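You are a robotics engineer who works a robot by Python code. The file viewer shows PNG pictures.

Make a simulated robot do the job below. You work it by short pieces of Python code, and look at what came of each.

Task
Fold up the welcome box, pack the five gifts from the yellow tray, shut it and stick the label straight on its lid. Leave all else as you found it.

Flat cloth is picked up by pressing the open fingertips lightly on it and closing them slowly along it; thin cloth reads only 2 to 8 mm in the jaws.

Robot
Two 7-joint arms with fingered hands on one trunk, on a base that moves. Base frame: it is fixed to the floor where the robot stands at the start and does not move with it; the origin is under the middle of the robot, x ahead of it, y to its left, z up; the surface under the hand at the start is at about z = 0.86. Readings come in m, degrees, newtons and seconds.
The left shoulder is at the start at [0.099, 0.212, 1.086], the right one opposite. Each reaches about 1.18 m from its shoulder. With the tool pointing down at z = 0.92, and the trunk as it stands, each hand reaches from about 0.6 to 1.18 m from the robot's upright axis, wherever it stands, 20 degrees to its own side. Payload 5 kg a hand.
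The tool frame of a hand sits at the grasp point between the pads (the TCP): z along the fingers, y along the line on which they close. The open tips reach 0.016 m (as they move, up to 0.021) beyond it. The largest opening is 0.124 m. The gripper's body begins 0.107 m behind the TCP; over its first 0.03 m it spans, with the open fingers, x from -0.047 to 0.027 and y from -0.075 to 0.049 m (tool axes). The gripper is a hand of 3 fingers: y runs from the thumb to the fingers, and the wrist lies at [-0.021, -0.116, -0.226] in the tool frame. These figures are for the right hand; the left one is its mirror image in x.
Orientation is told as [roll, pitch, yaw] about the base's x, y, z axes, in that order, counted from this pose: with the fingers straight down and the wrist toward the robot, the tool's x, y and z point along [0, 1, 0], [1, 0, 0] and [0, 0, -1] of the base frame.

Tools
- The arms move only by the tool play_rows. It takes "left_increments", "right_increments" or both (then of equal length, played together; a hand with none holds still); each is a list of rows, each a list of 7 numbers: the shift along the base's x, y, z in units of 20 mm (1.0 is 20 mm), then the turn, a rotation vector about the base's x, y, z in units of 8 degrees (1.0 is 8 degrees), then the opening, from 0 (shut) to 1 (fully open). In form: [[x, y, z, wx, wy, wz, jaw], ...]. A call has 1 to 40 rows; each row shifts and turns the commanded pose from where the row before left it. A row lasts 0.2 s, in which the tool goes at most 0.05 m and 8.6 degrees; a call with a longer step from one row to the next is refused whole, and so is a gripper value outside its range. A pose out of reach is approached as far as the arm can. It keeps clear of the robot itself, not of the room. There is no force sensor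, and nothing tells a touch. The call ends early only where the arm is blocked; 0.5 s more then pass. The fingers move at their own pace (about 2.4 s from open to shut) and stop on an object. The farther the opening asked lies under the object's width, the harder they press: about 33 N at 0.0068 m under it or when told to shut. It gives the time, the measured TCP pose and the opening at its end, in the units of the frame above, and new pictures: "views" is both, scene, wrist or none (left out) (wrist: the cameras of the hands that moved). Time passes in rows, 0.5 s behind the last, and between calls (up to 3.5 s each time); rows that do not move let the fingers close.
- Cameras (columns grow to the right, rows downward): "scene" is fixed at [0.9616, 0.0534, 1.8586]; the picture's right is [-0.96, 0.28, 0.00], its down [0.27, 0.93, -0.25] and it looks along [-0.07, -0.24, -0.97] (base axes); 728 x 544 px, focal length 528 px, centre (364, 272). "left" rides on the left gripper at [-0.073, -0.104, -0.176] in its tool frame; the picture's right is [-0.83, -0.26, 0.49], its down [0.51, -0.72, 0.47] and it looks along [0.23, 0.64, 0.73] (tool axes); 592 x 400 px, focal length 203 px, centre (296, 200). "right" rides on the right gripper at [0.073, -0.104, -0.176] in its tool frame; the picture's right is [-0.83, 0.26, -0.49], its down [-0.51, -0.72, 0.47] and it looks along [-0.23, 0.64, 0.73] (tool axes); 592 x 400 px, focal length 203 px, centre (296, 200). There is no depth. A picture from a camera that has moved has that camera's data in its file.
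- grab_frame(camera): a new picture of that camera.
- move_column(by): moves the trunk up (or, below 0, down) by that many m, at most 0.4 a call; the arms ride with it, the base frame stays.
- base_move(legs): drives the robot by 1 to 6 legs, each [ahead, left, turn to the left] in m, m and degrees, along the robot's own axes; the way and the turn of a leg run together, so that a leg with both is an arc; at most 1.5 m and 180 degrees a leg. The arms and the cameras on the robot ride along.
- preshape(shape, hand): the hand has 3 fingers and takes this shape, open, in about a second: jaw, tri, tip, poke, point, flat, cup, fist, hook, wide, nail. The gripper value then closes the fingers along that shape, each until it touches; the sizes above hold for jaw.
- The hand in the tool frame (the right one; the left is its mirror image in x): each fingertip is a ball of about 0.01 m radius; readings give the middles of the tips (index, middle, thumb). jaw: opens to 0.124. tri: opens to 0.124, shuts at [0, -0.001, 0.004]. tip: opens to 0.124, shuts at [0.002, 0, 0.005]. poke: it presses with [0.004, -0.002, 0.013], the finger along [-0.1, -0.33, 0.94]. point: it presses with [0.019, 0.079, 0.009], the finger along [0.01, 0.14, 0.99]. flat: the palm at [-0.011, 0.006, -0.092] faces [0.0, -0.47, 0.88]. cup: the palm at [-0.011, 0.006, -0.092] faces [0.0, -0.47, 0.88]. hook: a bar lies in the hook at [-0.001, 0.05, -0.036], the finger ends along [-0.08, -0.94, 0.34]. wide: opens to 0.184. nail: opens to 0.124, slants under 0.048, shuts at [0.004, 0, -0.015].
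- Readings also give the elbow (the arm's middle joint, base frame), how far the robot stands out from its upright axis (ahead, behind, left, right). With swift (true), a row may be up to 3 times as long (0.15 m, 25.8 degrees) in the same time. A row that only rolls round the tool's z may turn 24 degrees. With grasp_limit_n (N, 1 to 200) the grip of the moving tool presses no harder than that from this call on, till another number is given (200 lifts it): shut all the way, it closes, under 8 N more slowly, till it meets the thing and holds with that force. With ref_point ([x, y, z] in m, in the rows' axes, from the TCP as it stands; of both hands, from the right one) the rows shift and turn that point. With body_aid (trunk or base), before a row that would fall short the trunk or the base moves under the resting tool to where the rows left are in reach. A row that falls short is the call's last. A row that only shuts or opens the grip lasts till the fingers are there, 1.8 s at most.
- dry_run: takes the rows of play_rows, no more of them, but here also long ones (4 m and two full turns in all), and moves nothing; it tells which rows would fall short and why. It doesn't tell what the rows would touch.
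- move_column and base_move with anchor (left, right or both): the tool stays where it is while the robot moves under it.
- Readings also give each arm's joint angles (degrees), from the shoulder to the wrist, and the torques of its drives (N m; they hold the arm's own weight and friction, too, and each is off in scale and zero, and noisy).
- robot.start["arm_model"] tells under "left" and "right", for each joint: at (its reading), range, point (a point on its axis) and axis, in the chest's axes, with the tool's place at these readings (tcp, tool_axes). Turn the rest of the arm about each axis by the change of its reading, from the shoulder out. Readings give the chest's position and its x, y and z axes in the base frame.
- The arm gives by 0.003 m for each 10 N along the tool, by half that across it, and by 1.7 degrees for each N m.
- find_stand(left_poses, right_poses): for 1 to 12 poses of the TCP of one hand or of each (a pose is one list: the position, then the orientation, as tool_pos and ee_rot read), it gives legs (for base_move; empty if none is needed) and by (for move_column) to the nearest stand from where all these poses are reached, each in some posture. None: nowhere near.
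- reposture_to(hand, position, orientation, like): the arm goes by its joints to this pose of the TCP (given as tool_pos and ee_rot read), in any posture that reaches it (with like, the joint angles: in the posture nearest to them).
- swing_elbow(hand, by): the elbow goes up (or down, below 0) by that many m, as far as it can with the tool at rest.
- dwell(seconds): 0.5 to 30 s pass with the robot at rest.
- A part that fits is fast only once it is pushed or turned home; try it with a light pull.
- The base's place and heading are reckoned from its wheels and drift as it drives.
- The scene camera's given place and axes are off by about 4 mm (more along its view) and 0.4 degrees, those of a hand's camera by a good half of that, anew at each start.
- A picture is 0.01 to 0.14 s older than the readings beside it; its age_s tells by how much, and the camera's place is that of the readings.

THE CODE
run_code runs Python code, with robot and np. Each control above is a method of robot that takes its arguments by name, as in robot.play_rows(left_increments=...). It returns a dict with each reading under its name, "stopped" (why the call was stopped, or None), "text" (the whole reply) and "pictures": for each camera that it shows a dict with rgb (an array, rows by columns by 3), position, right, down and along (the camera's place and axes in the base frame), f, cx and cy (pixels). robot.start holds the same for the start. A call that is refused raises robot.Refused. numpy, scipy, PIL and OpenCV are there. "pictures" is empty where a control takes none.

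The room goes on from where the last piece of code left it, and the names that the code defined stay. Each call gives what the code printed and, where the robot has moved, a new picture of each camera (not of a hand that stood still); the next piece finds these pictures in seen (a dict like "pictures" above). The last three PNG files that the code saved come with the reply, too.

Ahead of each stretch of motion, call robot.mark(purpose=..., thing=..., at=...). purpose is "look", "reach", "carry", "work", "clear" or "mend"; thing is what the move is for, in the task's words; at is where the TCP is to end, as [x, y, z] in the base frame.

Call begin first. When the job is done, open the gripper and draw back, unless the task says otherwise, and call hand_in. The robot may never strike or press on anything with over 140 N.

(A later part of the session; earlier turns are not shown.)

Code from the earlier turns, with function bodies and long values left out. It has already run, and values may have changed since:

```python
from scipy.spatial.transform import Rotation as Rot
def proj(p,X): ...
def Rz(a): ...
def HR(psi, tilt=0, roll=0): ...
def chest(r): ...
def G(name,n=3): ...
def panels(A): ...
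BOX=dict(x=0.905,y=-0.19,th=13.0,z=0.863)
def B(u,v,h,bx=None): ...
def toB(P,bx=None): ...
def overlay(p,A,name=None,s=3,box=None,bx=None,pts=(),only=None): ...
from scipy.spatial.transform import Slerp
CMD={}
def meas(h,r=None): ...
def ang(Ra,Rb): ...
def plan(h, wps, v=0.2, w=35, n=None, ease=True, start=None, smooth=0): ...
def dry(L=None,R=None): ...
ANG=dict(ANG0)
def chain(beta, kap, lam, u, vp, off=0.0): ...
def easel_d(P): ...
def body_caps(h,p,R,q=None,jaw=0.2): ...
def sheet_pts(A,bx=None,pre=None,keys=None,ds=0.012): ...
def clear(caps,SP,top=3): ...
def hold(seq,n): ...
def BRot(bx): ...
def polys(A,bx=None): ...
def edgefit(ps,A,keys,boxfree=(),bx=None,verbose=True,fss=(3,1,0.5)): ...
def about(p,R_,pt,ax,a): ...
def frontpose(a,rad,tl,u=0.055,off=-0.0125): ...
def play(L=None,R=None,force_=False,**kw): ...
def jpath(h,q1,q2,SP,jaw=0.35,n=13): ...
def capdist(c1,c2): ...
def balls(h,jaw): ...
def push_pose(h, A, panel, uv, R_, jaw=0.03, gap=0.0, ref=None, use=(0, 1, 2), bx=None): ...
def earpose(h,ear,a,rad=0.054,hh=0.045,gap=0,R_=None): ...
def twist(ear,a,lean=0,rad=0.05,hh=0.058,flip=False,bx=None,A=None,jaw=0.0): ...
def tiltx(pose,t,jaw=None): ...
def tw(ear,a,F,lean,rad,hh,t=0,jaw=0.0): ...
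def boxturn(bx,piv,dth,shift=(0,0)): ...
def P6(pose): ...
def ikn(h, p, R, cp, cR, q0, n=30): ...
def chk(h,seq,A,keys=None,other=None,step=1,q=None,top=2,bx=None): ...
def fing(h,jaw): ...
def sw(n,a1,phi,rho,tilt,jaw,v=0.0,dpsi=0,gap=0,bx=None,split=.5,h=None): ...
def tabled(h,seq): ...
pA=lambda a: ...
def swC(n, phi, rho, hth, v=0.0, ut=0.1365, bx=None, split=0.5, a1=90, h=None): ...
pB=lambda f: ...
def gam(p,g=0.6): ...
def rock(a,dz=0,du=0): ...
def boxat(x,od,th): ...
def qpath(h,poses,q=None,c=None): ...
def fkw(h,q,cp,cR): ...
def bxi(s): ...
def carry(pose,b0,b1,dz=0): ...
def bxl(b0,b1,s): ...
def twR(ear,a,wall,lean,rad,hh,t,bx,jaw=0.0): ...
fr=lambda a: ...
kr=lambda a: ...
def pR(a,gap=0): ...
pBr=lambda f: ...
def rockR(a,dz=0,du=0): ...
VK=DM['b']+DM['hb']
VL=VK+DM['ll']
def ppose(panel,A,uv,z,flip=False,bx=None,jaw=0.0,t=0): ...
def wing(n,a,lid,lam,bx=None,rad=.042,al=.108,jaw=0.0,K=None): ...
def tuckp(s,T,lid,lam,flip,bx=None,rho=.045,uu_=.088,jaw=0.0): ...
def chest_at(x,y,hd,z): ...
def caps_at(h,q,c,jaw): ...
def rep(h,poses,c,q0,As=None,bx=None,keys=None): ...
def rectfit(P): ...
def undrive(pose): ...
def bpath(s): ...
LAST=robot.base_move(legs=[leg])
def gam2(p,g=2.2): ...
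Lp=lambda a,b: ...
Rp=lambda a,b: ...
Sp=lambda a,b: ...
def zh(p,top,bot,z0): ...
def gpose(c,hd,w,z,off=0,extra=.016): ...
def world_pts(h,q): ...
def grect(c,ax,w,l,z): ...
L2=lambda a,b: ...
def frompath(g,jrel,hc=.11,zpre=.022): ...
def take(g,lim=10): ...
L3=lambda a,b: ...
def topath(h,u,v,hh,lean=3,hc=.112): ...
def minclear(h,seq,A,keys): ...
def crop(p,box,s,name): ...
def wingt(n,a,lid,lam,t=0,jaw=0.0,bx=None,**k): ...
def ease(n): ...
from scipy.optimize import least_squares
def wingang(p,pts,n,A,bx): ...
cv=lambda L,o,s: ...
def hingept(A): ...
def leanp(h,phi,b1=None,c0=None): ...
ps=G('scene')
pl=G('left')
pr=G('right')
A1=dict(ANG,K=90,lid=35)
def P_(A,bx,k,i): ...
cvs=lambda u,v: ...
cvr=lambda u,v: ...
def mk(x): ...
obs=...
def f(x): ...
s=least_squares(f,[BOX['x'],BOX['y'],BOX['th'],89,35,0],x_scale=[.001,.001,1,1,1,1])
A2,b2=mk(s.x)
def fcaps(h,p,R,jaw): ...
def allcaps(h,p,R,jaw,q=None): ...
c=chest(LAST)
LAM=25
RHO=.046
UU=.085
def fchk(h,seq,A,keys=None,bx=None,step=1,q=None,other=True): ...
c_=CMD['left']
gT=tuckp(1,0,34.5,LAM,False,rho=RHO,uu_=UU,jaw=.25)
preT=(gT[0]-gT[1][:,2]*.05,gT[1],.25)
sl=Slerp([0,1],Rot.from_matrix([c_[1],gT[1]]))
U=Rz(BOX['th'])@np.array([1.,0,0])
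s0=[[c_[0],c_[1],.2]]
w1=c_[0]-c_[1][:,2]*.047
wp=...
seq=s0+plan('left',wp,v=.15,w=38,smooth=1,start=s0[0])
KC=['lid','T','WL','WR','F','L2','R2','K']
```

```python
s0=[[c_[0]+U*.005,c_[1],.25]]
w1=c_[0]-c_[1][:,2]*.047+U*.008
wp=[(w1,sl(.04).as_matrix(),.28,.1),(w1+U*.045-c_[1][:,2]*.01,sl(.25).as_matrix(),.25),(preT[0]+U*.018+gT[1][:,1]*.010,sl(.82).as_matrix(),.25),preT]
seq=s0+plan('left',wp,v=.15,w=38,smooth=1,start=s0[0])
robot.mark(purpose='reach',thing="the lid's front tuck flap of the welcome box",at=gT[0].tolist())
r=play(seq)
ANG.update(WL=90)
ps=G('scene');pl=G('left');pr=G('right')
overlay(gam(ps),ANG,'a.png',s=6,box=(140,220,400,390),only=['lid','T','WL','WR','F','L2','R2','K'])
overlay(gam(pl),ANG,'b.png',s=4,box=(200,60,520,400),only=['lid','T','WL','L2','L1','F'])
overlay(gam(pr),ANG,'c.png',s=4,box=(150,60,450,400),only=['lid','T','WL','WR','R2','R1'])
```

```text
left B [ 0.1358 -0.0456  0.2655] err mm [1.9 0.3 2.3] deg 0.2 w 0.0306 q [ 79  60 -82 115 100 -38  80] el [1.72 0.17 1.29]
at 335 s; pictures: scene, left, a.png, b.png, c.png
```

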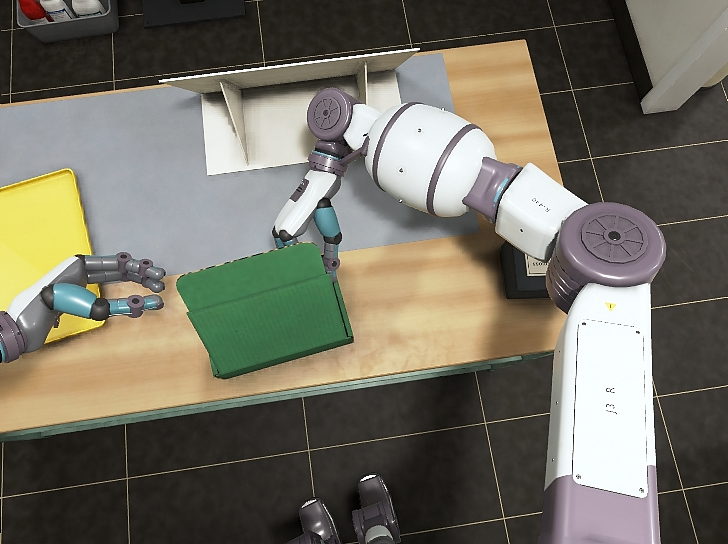

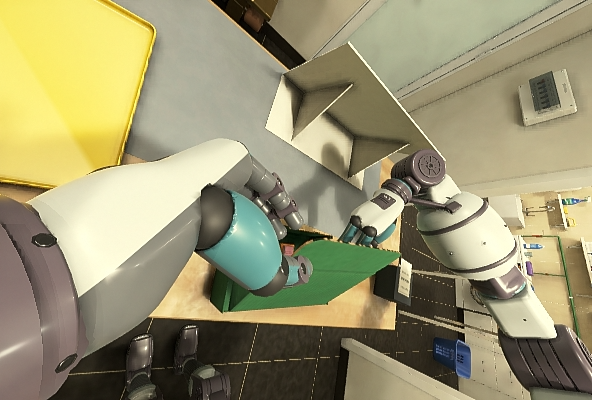

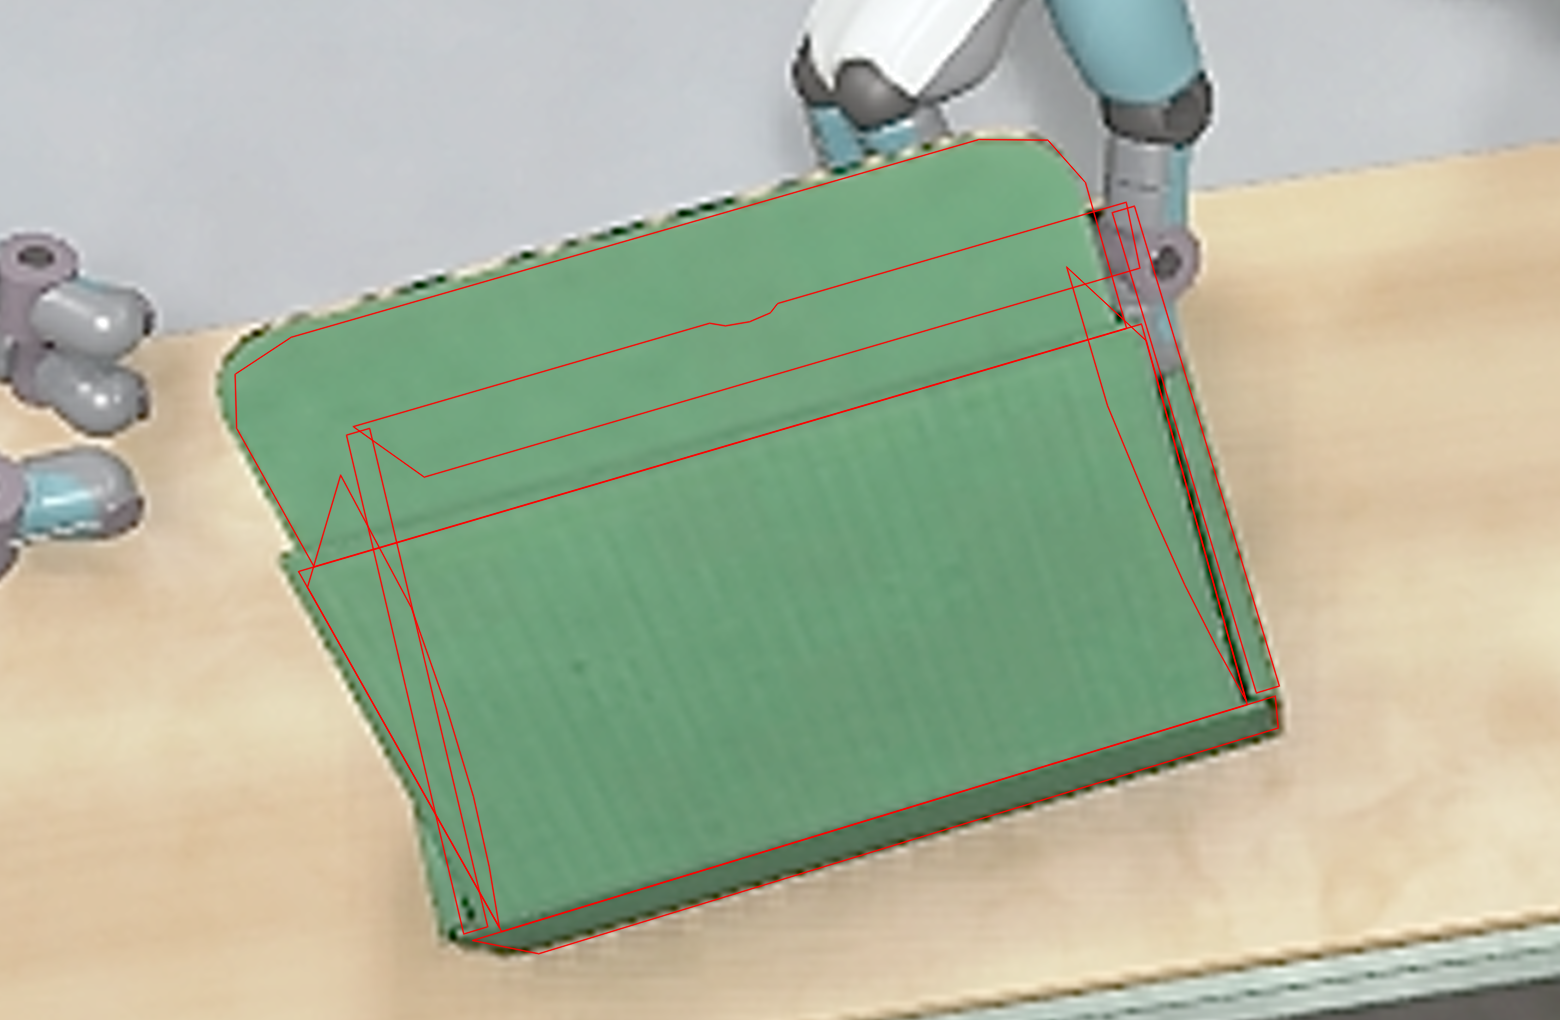

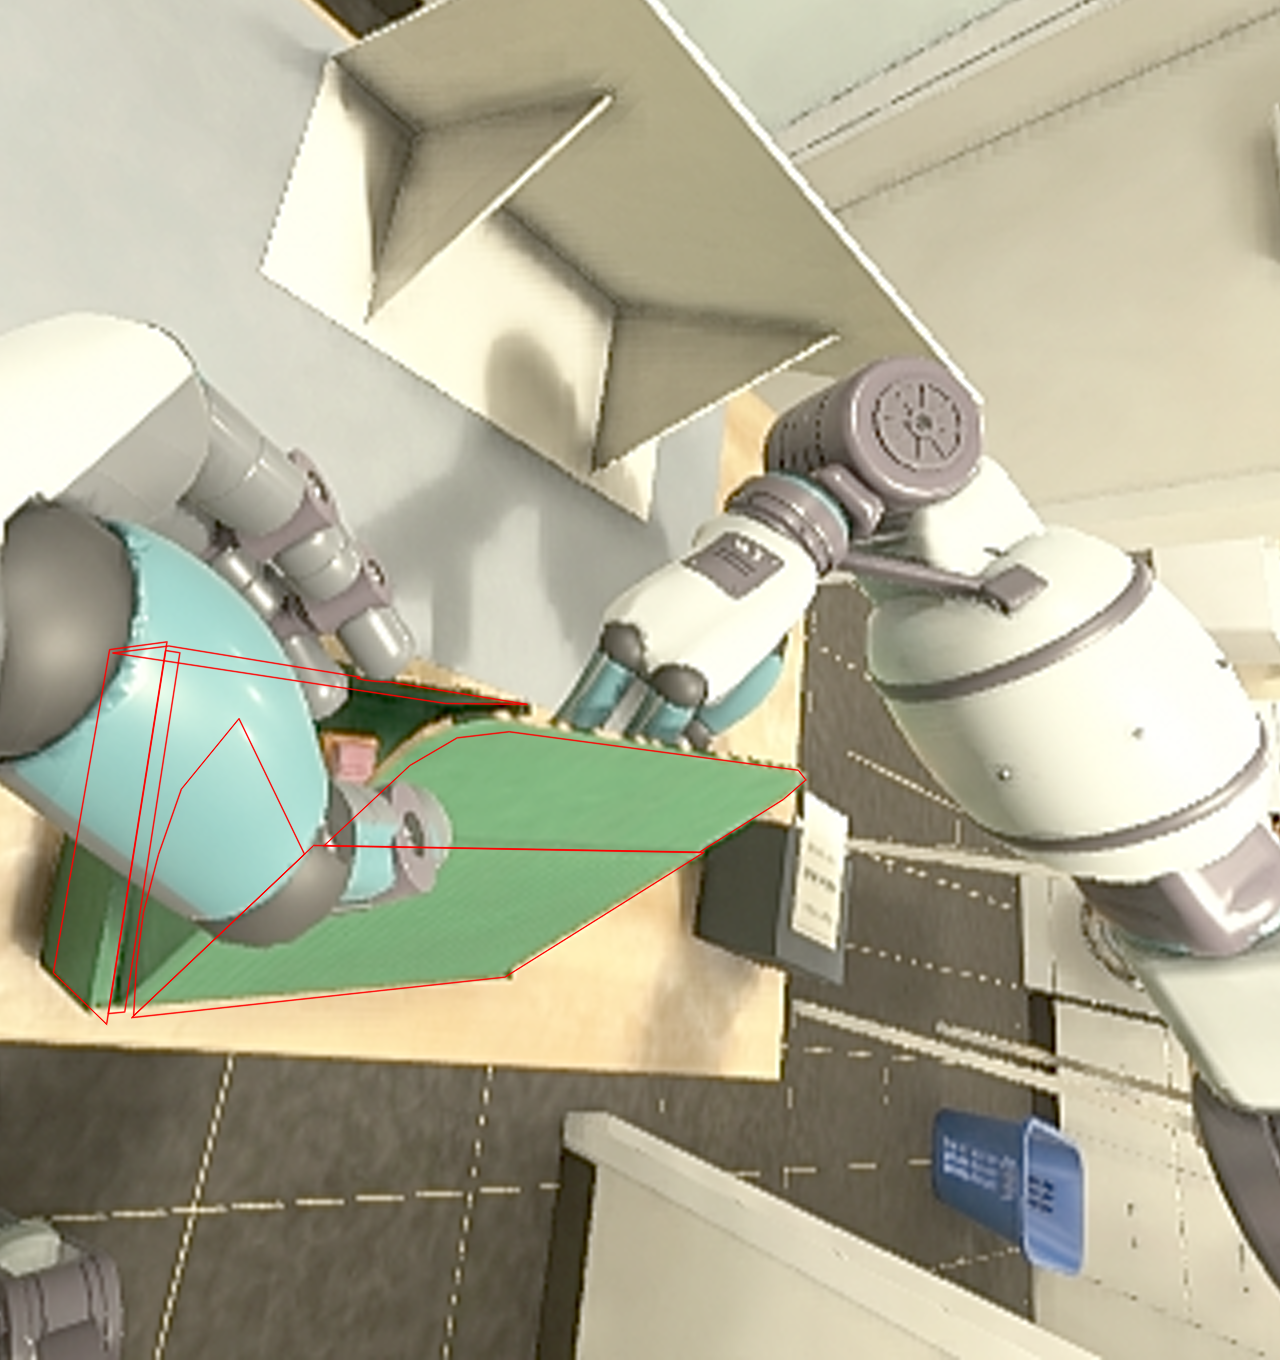

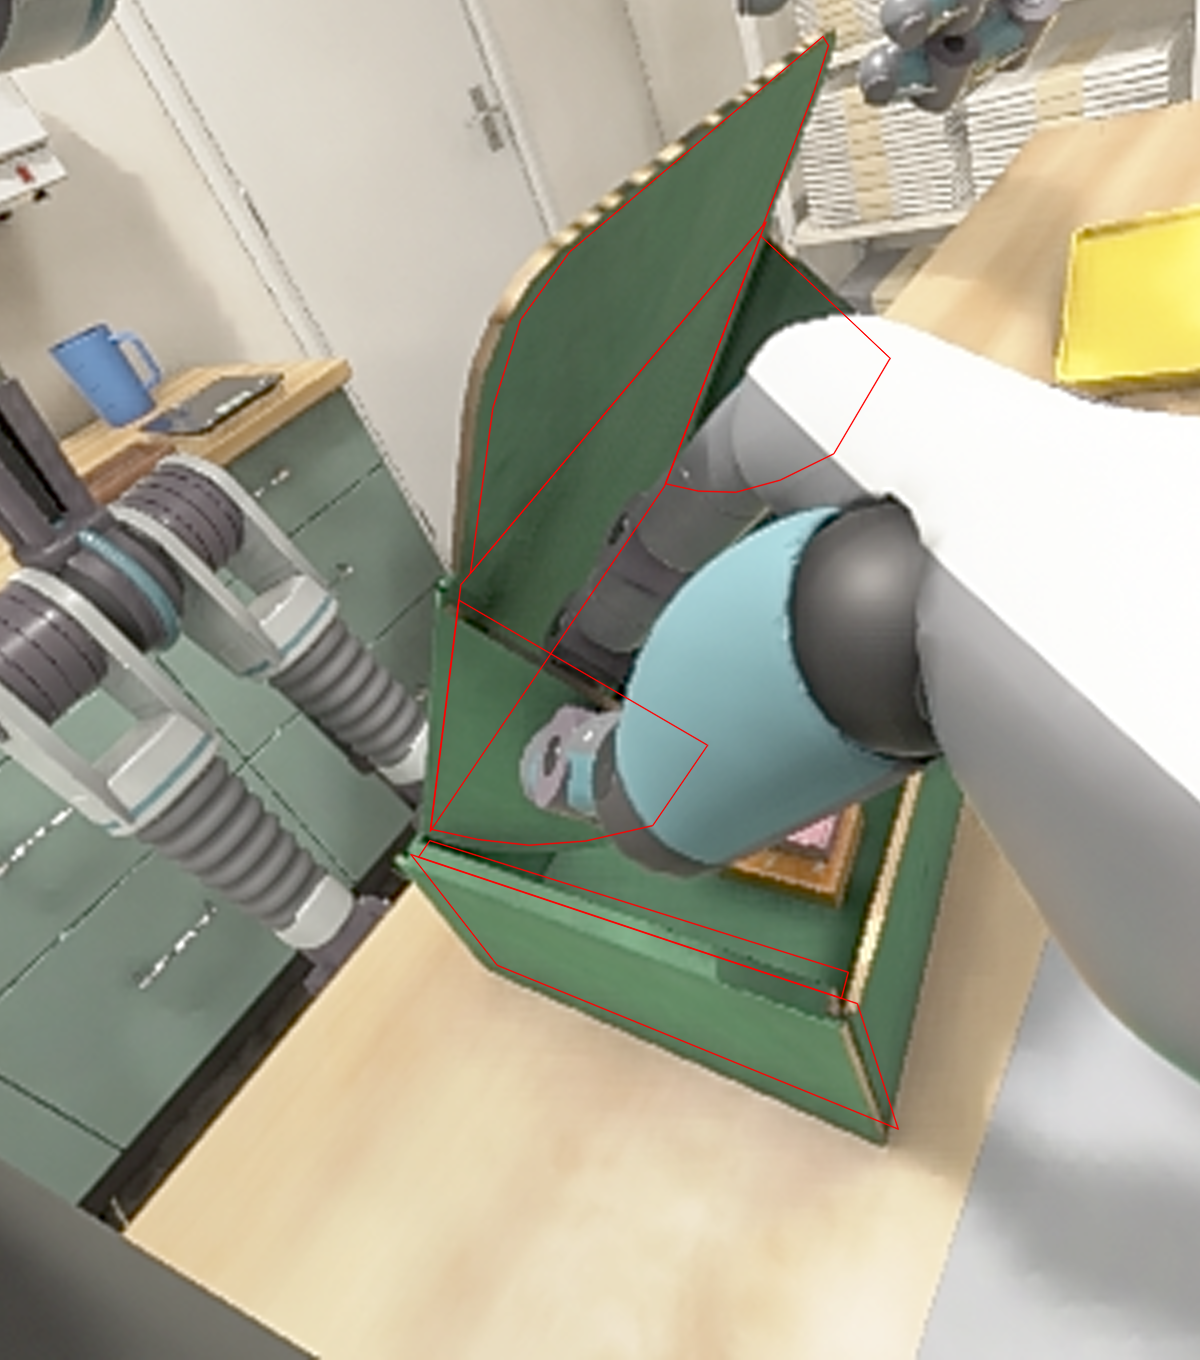

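```python
A2,b2=edgefit([ps],ANG,['lid'],boxfree=('x','y','th'))
A3,b3=edgefit([pl],ANG,['lid'],boxfree=('x','y'),bx=b2)
BOX.update(x=b2['x']-.002,y=b2['y'],th=b2['th']);ANG.update(lid=35)
def pusher(lid,T,rho,d,u=0.0,gapf=0.0,gapt=0.002,bx=None,jaw=None,tilt=None):
    # right hand: finger balls on the tuck's outer face, thumb ball over the lid's top
    Pn=panels(dict(ANG,lid=lid,T=T));TT=Pn['T'][0];TL=Pn['lid'][0]
    f=(TT@np.array([u,VL+rho,-.003-.0095-gapf,1]))[:3];t=(TL@np.array([u,VL-d,-.003-.0115-gapt,1]))[:3]
    D=f-t;L=np.linalg.norm(D);j=(L-.020)/.124 if jaw is None else jaw
    tl=np.degrees(np.arctan2(D[2],-D[1])) if tilt is None else tilt
    bx=bx or BOX;R_=HR(bx['th']-90,tl);return [B(*f,bx=bx)-R_@fing('right',j),R_,j],tl
for lid,T,rho,d in((50,68,.046,.05),(54,85,.045,.052),(58,100,.044,.054),(61,106,.043,.055),(64,106,.043,.055),(70,101,.043,.055)):
    P,tl=pusher(lid,T,rho,d);tip=(panels(dict(ANG,lid=lid,T=T))['T'][0]@np.array([0,VL+.072,-.003,1]))[:3]
    print(lid,T,toB(P[0]).round(3),round(tl,1),round(P[2],2),'tip',tip.round(4),clear({k:v for k,v in allcaps('right',*P).items()},sheet_pts(dict(ANG,lid=lid,T=T),keys=['lid','T','F'],ds=.004),4))
c2=CMD['right']
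Tw=panels(ANG)['lid'][0];hp=(Tw@np.array([-.111,VK+.1,0,1]))[:3];alg=Tw[:3,1];alw=Rz(BOX['th'])@alg
p1,R1=about(c2[0],c2[1],hp,alg,-14);print(toB(c2[0]),toB(p1))
PP,tl=pusher(50,68,.046,.05,gapf=.03,gapt=.03)
print(toB(PP[0]),tl,PP[2],ang(R1,PP[1]))
```

```text
{'lid': 34.3} {'x': 1.0504, 'y': -0.146, 'th': -0.8086, 'z': 0.863, 'rx': 0.0, 'ry': 0.0} inl 0.85
{'lid': 33.5} {'x': 1.0521, 'y': -0.1473, 'th': -0.8086, 'z': 0.863, 'rx': 0.0, 'ry': 0.0} inl 0.69
50 68 [ 0.003 -0.038  0.168] 5.4 0.61 tip [ 0.     -0.1037  0.1467] [(0.003, 'i0', 'T'), (0.003, 'm0', 'T'), (0.006, 't0', 'lid'), (0.038, 'i0', 'lid')]
54 85 [ 0.003 -0.04   0.153] -5.4 0.57 tip [ 0.     -0.0948  0.1171] [(0.003, 'i0', 'T'), (0.003, 'm0', 'T'), (0.006, 't0', 'lid'), (0.037, 'i0', 'lid')]
58 100 [ 0.003 -0.04   0.14 ] -14.6 0.53 tip [ 0.     -0.081   0.0949] [(0.003, 'i0', 'T'), (0.003, 'm0', 'T'), (0.006, 't0', 'lid'), (0.032, 'hand', 'T')]
61 106 [ 0.004 -0.04   0.133] -19.0 0.5 tip [ 0.     -0.0744  0.0842] [(0.003, 'i0', 'T'), (0.003, 'm0', 'T'), (0.006, 't0', 'lid'), (0.027, 'i0', 'F')]
64 106 [ 0.003 -0.043  0.126] -22.0 0.5 tip [ 0.     -0.0745  0.0762] [(0.003, 'i0', 'T'), (0.003, 'm0', 'T'), (0.006, 't0', 'lid'), (0.019, 'i0', 'F')]
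70 101 [ 0.004 -0.049  0.114] -26.0 0.52 tip [ 0.     -0.0795  0.0612] [(0.003, 'i0', 'T'), (0.003, 'm0', 'T'), (0.005, 'i0', 'F'), (0.005, 'm0', 'F')]
[-0.1046 -0.0167  0.1476] [-0.1142 -0.017   0.1474]
[ 0.0035 -0.0355  0.1918] 6.25855673076993 0.8728927040440977 103.57630105752375
at 335 s; pictures: none, as the robot has not moved
```

```python
ANG.update(lid=34.5)
gT=tuckp(1,0,34.5,LAM,False,rho=RHO,uu_=UU,jaw=.2)
PP,tl=pusher(50,66,.046,.05,gapf=.03,gapt=.025,jaw=.62,tilt=6)
PP=[PP[0]+[0,0,.005],PP[1],.62]
U=Rz(BOX['th'])@np.array([1.,0,0]);V=Rz(BOX['th'])@np.array([0,1.,0]);Z=np.array([0,0,1.])
sr=Slerp([0,1],Rot.from_matrix([R1,PP[1]]))
pm,Rm=about(c2[0],c2[1],hp,alg,-7)
s0=[[pm,Rm,0.0],[p1,R1,.0],[p1,R1,.22]]
w1=p1+alw*.042-R1[:,2]*.004
w2=w1-U*.05+alw*.008
wp=[(w1,sr(.08).as_matrix(),.25,.09),(w2,sr(.3).as_matrix(),.25),(B(-.165,-.035,.245),sr(.75).as_matrix(),.4)]
out=s0+plan('right',wp,v=.14,w=38,smooth=1,start=s0[-1])
A0=dict(ANG,WR=90)
fchk('right',out,A0,KC)
print(dry(None,out).split('\n')[0])
```

```text
0 [-0.109 -0.017  0.147] 0.0 [ 78  44 -90  75 141 -93 -46] 0.0 [(-0.003, 't0', 'WR'), (0.0, 'i0', 'WR')] (0.214, 'hand', 'idx1') low 0.126 eas 0.05
1 [-0.114 -0.017  0.147] 0.0 [ 79  46 -91  78 141 -89 -41] 0.0 [(-0.004, 'm0', 'WR'), (-0.003, 'i0', 'WR')] (0.222, 'hand', 'idx1') low 0.125 eas 0.05
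2 [-0.114 -0.017  0.147] 0.22 [ 79  46 -91  78 141 -89 -41] 0.0 [(0.01, 'i0', 'WR'), (0.01, 'm0', 'WR')] (0.222, 'hand', 'idx1') low 0.125 eas 0.05
3 [-0.114 -0.021  0.153] 0.22 [ 79  47 -90  78 141 -89 -40] 0.0 [(0.01, 'm0', 'WR'), (0.011, 'i0', 'WR')] (0.222, 'hand', 'idx1') low 0.13 eas 0.05
4 [-0.114 -0.028  0.162] 0.23 [ 80  47 -90  79 140 -87 -39] 0.0 [(0.01, 'm0', 'WR'), (0.011, 'i0', 'WR')] (0.221, 'idx1', 'idx1') low 0.139 eas 0.05
5 [-0.116 -0.037  0.174] 0.24 [ 81  48 -90  80 140 -85 -37] 0.0 [(0.01, 'm0', 'WR'), (0.012, 'i0', 'WR')] (0.219, 'idx1', 'idx1') low 0.151 eas 0.05
6 [-0.123 -0.043  0.183] 0.25 [ 83  51 -90  82 138 -82 -34] 0.0 [(0.013, 'i0', 'WR'), (0.013, 'm0', 'WR')] (0.224, 'idx1', 'idx1') low 0.159 eas 0.06
7 [-0.137 -0.046  0.187] 0.25 [ 84  55 -90  86 135 -76 -30] 0.0 [(0.015, 'i0', 'WR'), (0.018, 'm0', 'WR')] (0.238, 'idx1', 'idx1') low 0.163 eas 0.08
8 [-0.152 -0.048  0.19 ] 0.25 [ 85  59 -90  91 132 -71 -25] 0.0 [(0.022, 'i0', 'WR'), (0.03, 'm0', 'WR')] (0.255, 'idx1', 'idx1') low 0.166 eas 0.11
9 [-0.161 -0.048  0.194] 0.26 [ 86  63 -91  96 127 -65 -20] 0.0 [(0.031, 'i0', 'WR'), (0.042, 'i0', 'T')] (0.266, 'idx1', 'idx1') low 0.171 eas 0.14
10 [-0.164 -0.046  0.202] 0.28 [ 88  66 -92 101 121 -59 -12] 0.0 [(0.037, 'i0', 'WR'), (0.042, 'i0', 'T')] (0.269, 'idx1', 'idx1') low 0.179 eas 0.17
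11 [-0.165 -0.044  0.211] 0.3 [ 90  69 -92 107 113 -55  -2] 0.0 [(0.04, 'i0', 'T'), (0.042, 'i0', 'WR')] (0.271, 'idx1', 'idx1') low 0.188 eas 0.2
12 [-0.165 -0.042  0.219] 0.33 [ 92  71 -93 112 104 -52   9] 0.0 [(0.038, 'i0', 'T'), (0.041, 'idx1', 'T')] (0.273, 'idx1', 'idx1') low 0.197 eas 0.21
13 [-0.165 -0.039  0.228] 0.35 [ 93  73 -93 117  94 -50  21] 0.0 [(0.037, 'i0', 'T'), (0.042, 'idx1', 'T')] (0.275, 'idx1', 'idx1') low 0.207 eas 0.22
14 [-0.165 -0.037  0.236] 0.38 [ 94  74 -93 122  82 -51  34] 0.0 [(0.036, 'i0', 'T'), (0.045, 'idx1', 'T')] (0.278, 'idx1', 'idx1') low 0.217 eas 0.22
15 [-0.165 -0.036  0.242] 0.39 [ 95  75 -93 125  74 -53  43] 0.0 [(0.037, 'i0', 'T'), (0.048, 'idx1', 'T')] (0.281, 'idx1', 'idx1') low 0.224 eas 0.23
16 [-0.165 -0.035  0.245] 0.4 [ 95  75 -93 126  72 -54  46] 0.0 [(0.037, 'i0', 'T'), (0.049, 'idx1', 'T')] (0.282, 'idx1', 'idx1') low 0.228 eas 0.23
every row is in reach
at 335 s; pictures: scene
```

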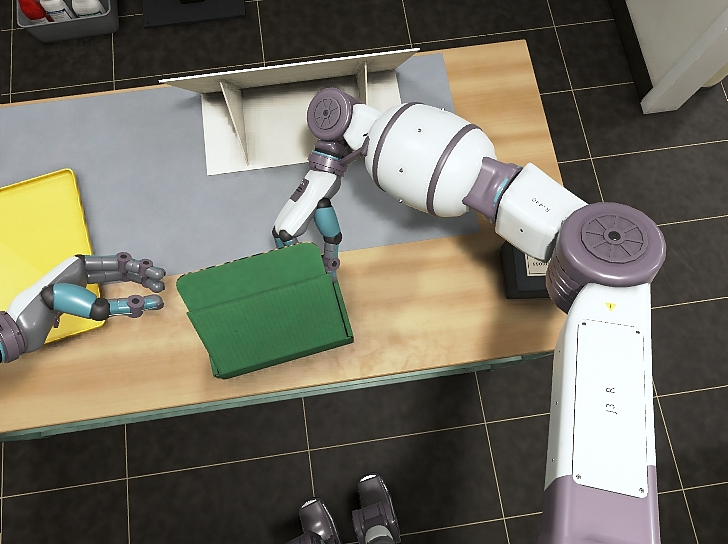

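```python
sL=plan('left',[gT],v=.08,n=5)+[[gT[0],gT[1],0.0]]*2
r=play(sL)
assert LAST['left_width']<.006
tw=[list(tuckp(1,66*s,34.5+15.5*min(1,s*1.4),LAM,False,rho=RHO,uu_=UU)) for s in ease(13)]
sL=[list(CMD['left'])]*9+tw
robot.mark(purpose='work',thing="fold the lid's front tuck flap of the welcome box",at=tw[-1][0].tolist())
r=play(sL,out)
ANG.update(lid=50,T=66,WR=90)
ps=G('scene');pl=G('left');pr=G('right')
overlay(gam(ps),ANG,'a.png',s=6,box=(140,220,400,390),only=['lid','T','WL','WR','F','L2','R2','K'])
overlay(gam(pl),ANG,'b.png',s=4,box=(200,60,520,400),only=['lid','T','WL','L2','L1','F'])
overlay(gam(pr),ANG,'c.png',s=4,box=(80,60,400,400),only=['lid','T','WL','WR','R2','R1','F'])
```

```text
left B [ 0.0905 -0.0331  0.2476] err mm [1.8 0.8 1.9] deg 0.3 w 0.0001 q [ 79  56 -85 116  93 -36  86] el [1.69 0.15 1.28]
left B [ 0.0896 -0.0824  0.1582] err mm [ 1.  -0.2 -0.1] deg 0.4 w 0.0001 q [ 76  32 -87  68 142 -89  99] el [1.55 0.02 1.22]
right B [-0.1641 -0.0355  0.245 ] err mm [ 0.9 -0.5  0. ] deg 0.4 w 0.0477 q [ 98  75 -96 126  72 -53  46] el [0.44 0.16 1.37]
at 345 s; pictures: scene, right, left, a.png, b.png, c.png
```

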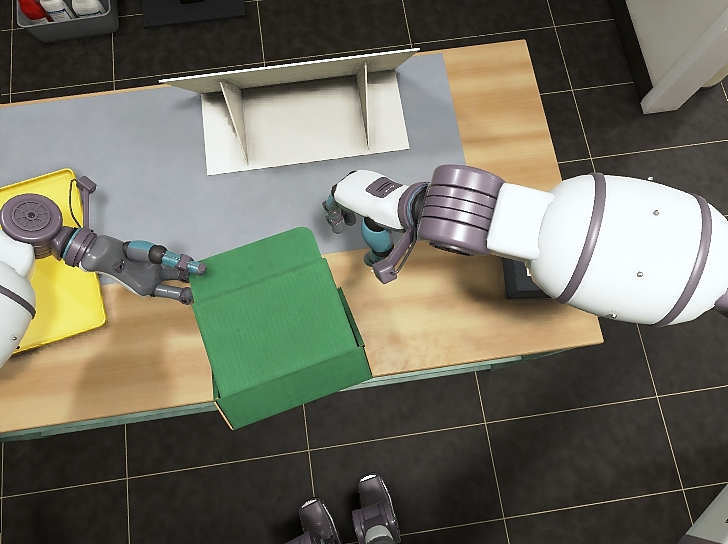

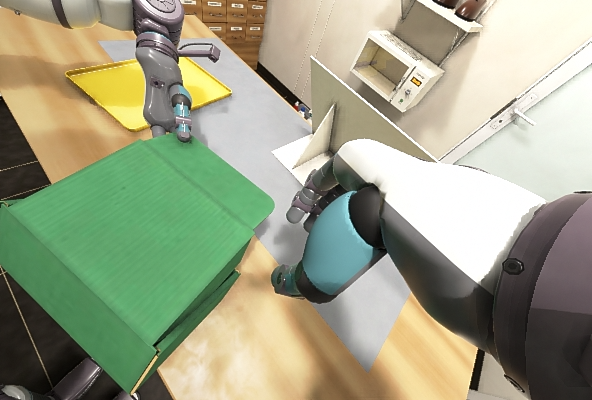

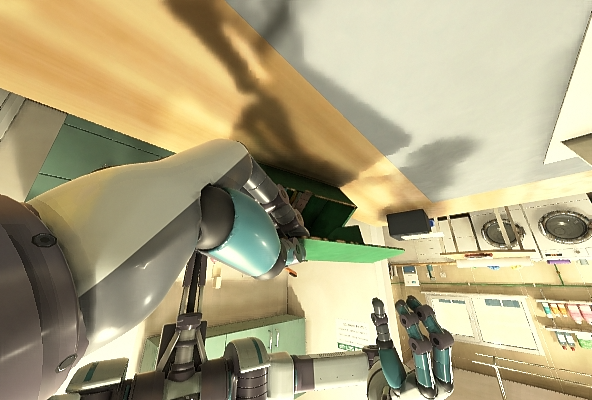

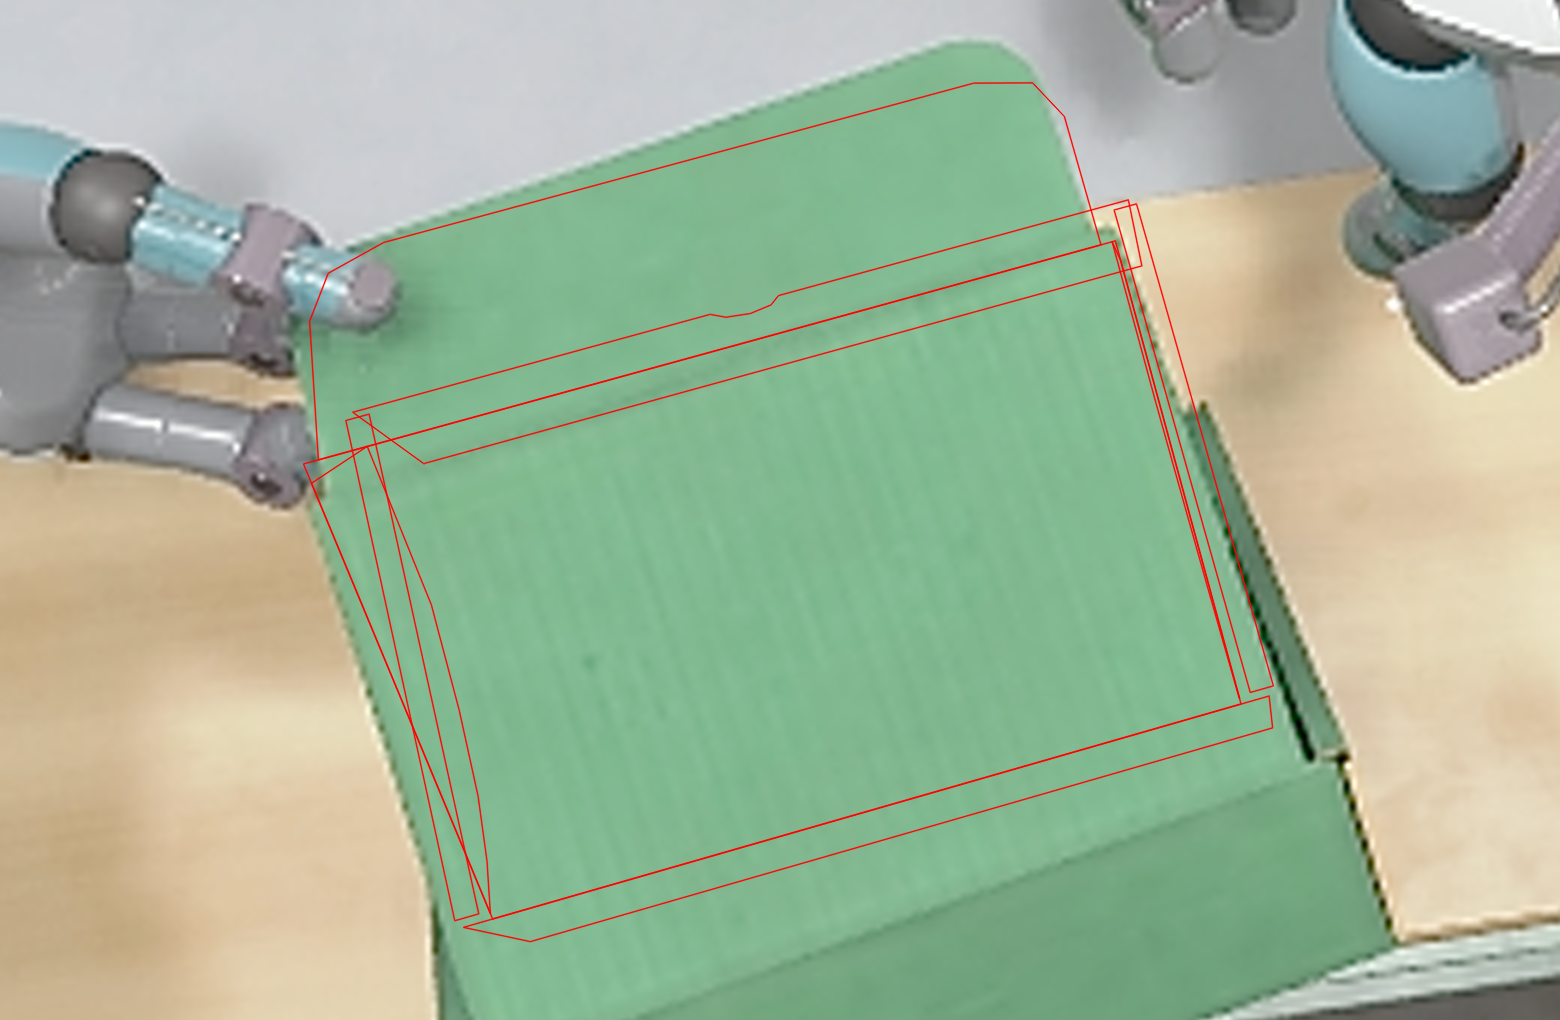

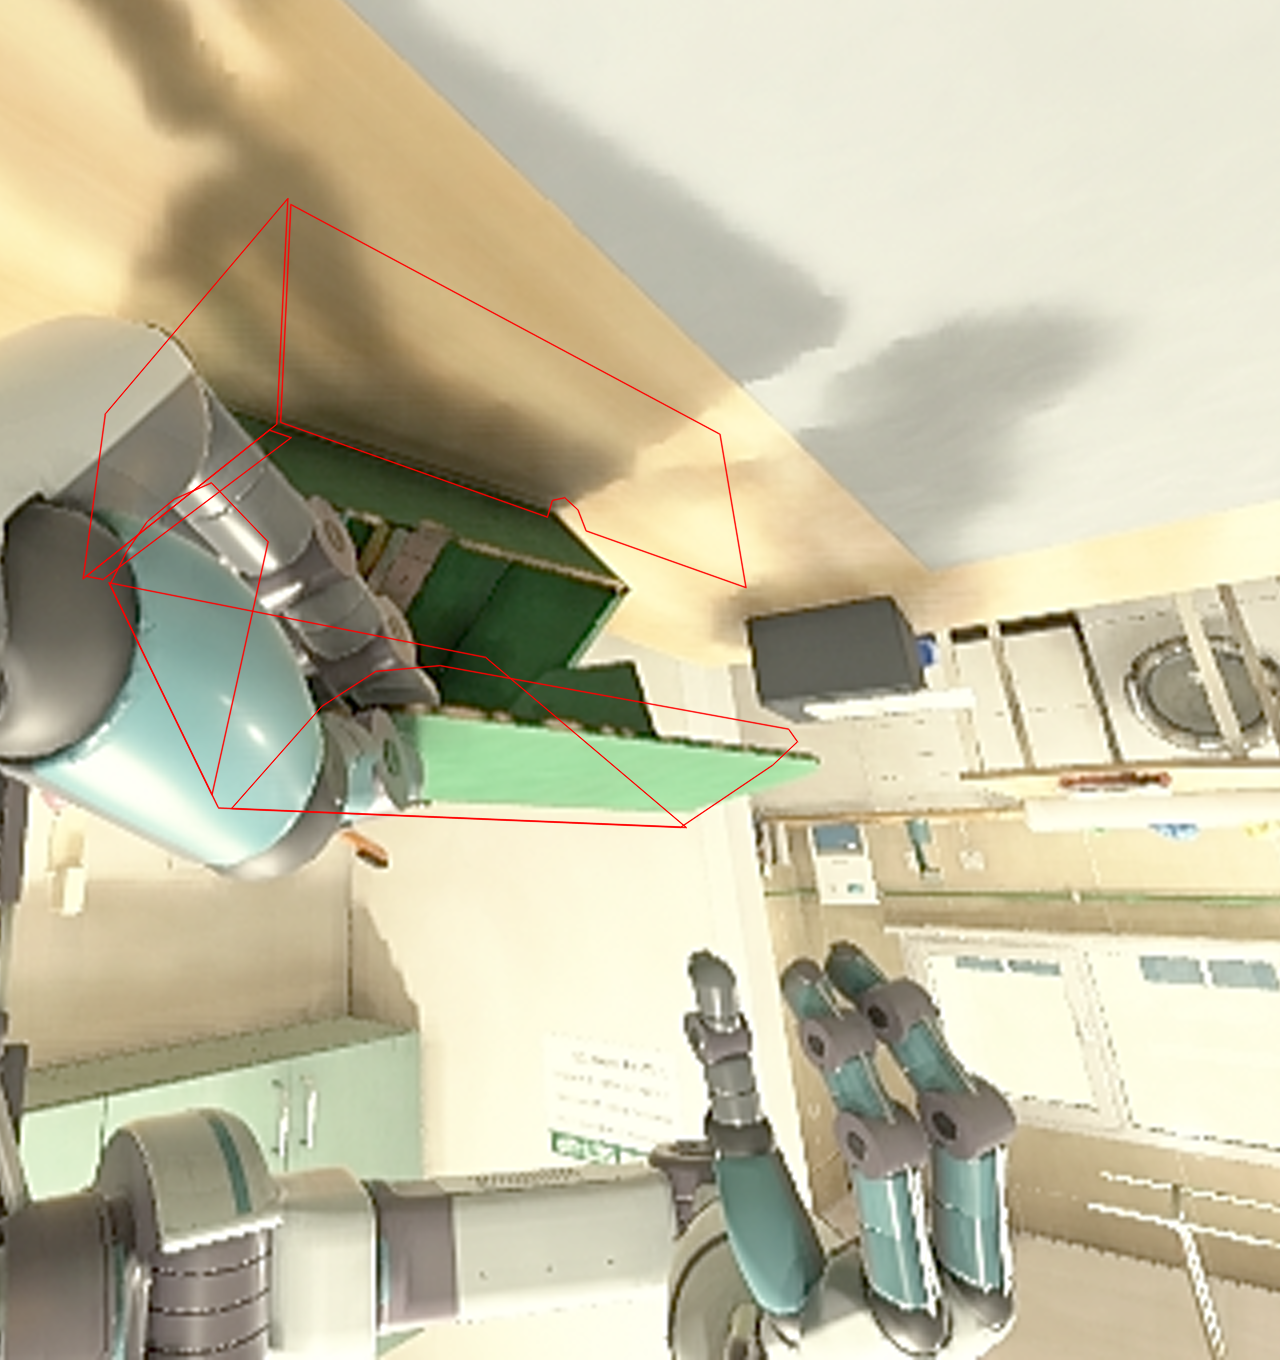

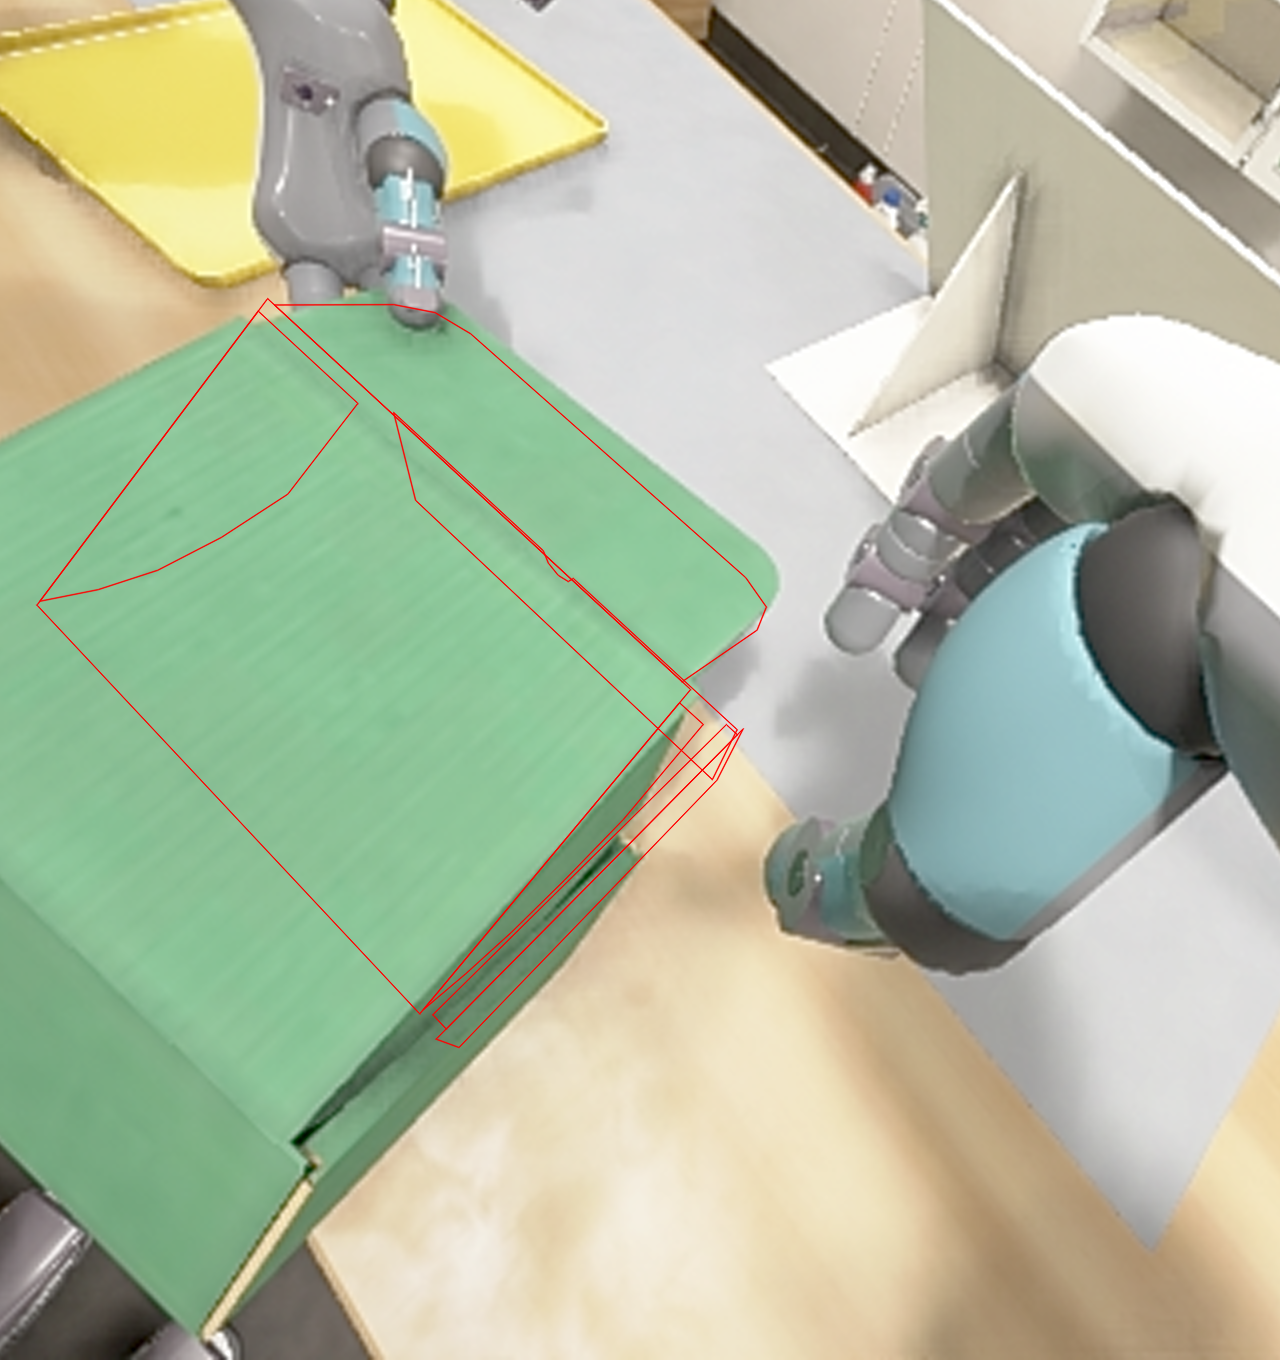

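```python
best=None
for rx in(35,45):
  for lid in(45,60):
    for T in(10,25):
        A0=dict(ANG,lid=lid,T=T,WL=90,WR=90);b0=dict(BOX,rx=rx,ry=0,th=BOX['th']+4)
        # place so that the pinch point matches
        Pp=polys(A0,b0)['T'];cur=(Pp[1]+(Pp[2]-Pp[1])*(RHO/.05))+(Pp[0]-Pp[1])*(.022/.214);d=meas('left')[0]-cur
        b0['x']+=d[0];b0['y']+=d[1];b0['z']+=d[2]
        A2,b2=edgefit([ps,pr],A0,['lid','T'],boxfree=('x','y','z','th','rx','ry'),bx=b0,fss=(6,3,1,.5))
overlay(gam(ps),A2,'a.png',s=5,box=(140,200,420,450),bx=b2,only=['lid','T','WL','WR','F','L2','R2','K','base'])
overlay(gam(pl),A2,'b.png',s=7,box=(240,140,420,290),bx=b2,only=['lid','T','WR','R2','F'])
overlay(gam(pr),A2,'c.png',s=4,box=(0,100,320,400),bx=b2,only=['lid','T','WL','WR','R2','R1','K'])
```

```text
{'lid': 45.8, 'T': 15.8} {'x': 1.0386, 'y': -0.0386, 'th': 2.9405, 'z': 0.9143, 'rx': 39.3665, 'ry': 0.9631} inl 0.82
{'lid': 45.7, 'T': 15.9} {'x': 1.0386, 'y': -0.0385, 'th': 2.9598, 'z': 0.9141, 'rx': 39.4288, 'ry': 1.0137} inl 0.82
{'lid': 46.1, 'T': 15.6} {'x': 1.0386, 'y': -0.0388, 'th': 2.9283, 'z': 0.9147, 'rx': 39.2768, 'ry': 0.921} inl 0.83
{'lid': 47.1, 'T': 14.1} {'x': 1.0387, 'y': -0.0394, 'th': 2.9408, 'z': 0.9153, 'rx': 38.5402, 'ry': 0.9197} inl 0.83
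{'lid': 45.5, 'T': 16.0} {'x': 1.0386, 'y': -0.0384, 'th': 2.9854, 'z': 0.9139, 'rx': 39.5358, 'ry': 1.0976} inl 0.83
{'lid': 45.7, 'T': 15.8} {'x': 1.0386, 'y': -0.0386, 'th': 2.9743, 'z': 0.9142, 'rx': 39.4201, 'ry': 1.0623} inl 0.83
{'lid': 58.5, 'T': 9.9} {'x': 1.0373, 'y': -0.048, 'th': 2.8667, 'z': 0.9392, 'rx': 35.1093, 'ry': 0.7344} inl 0.61
{'lid': 68.9, 'T': 14.0} {'x': 1.0365, 'y': -0.0598, 'th': 2.8233, 'z': 0.9797, 'rx': 34.1224, 'ry': 0.6226} inl 0.48
at 345 s; pictures: a.png, b.png, c.png
```

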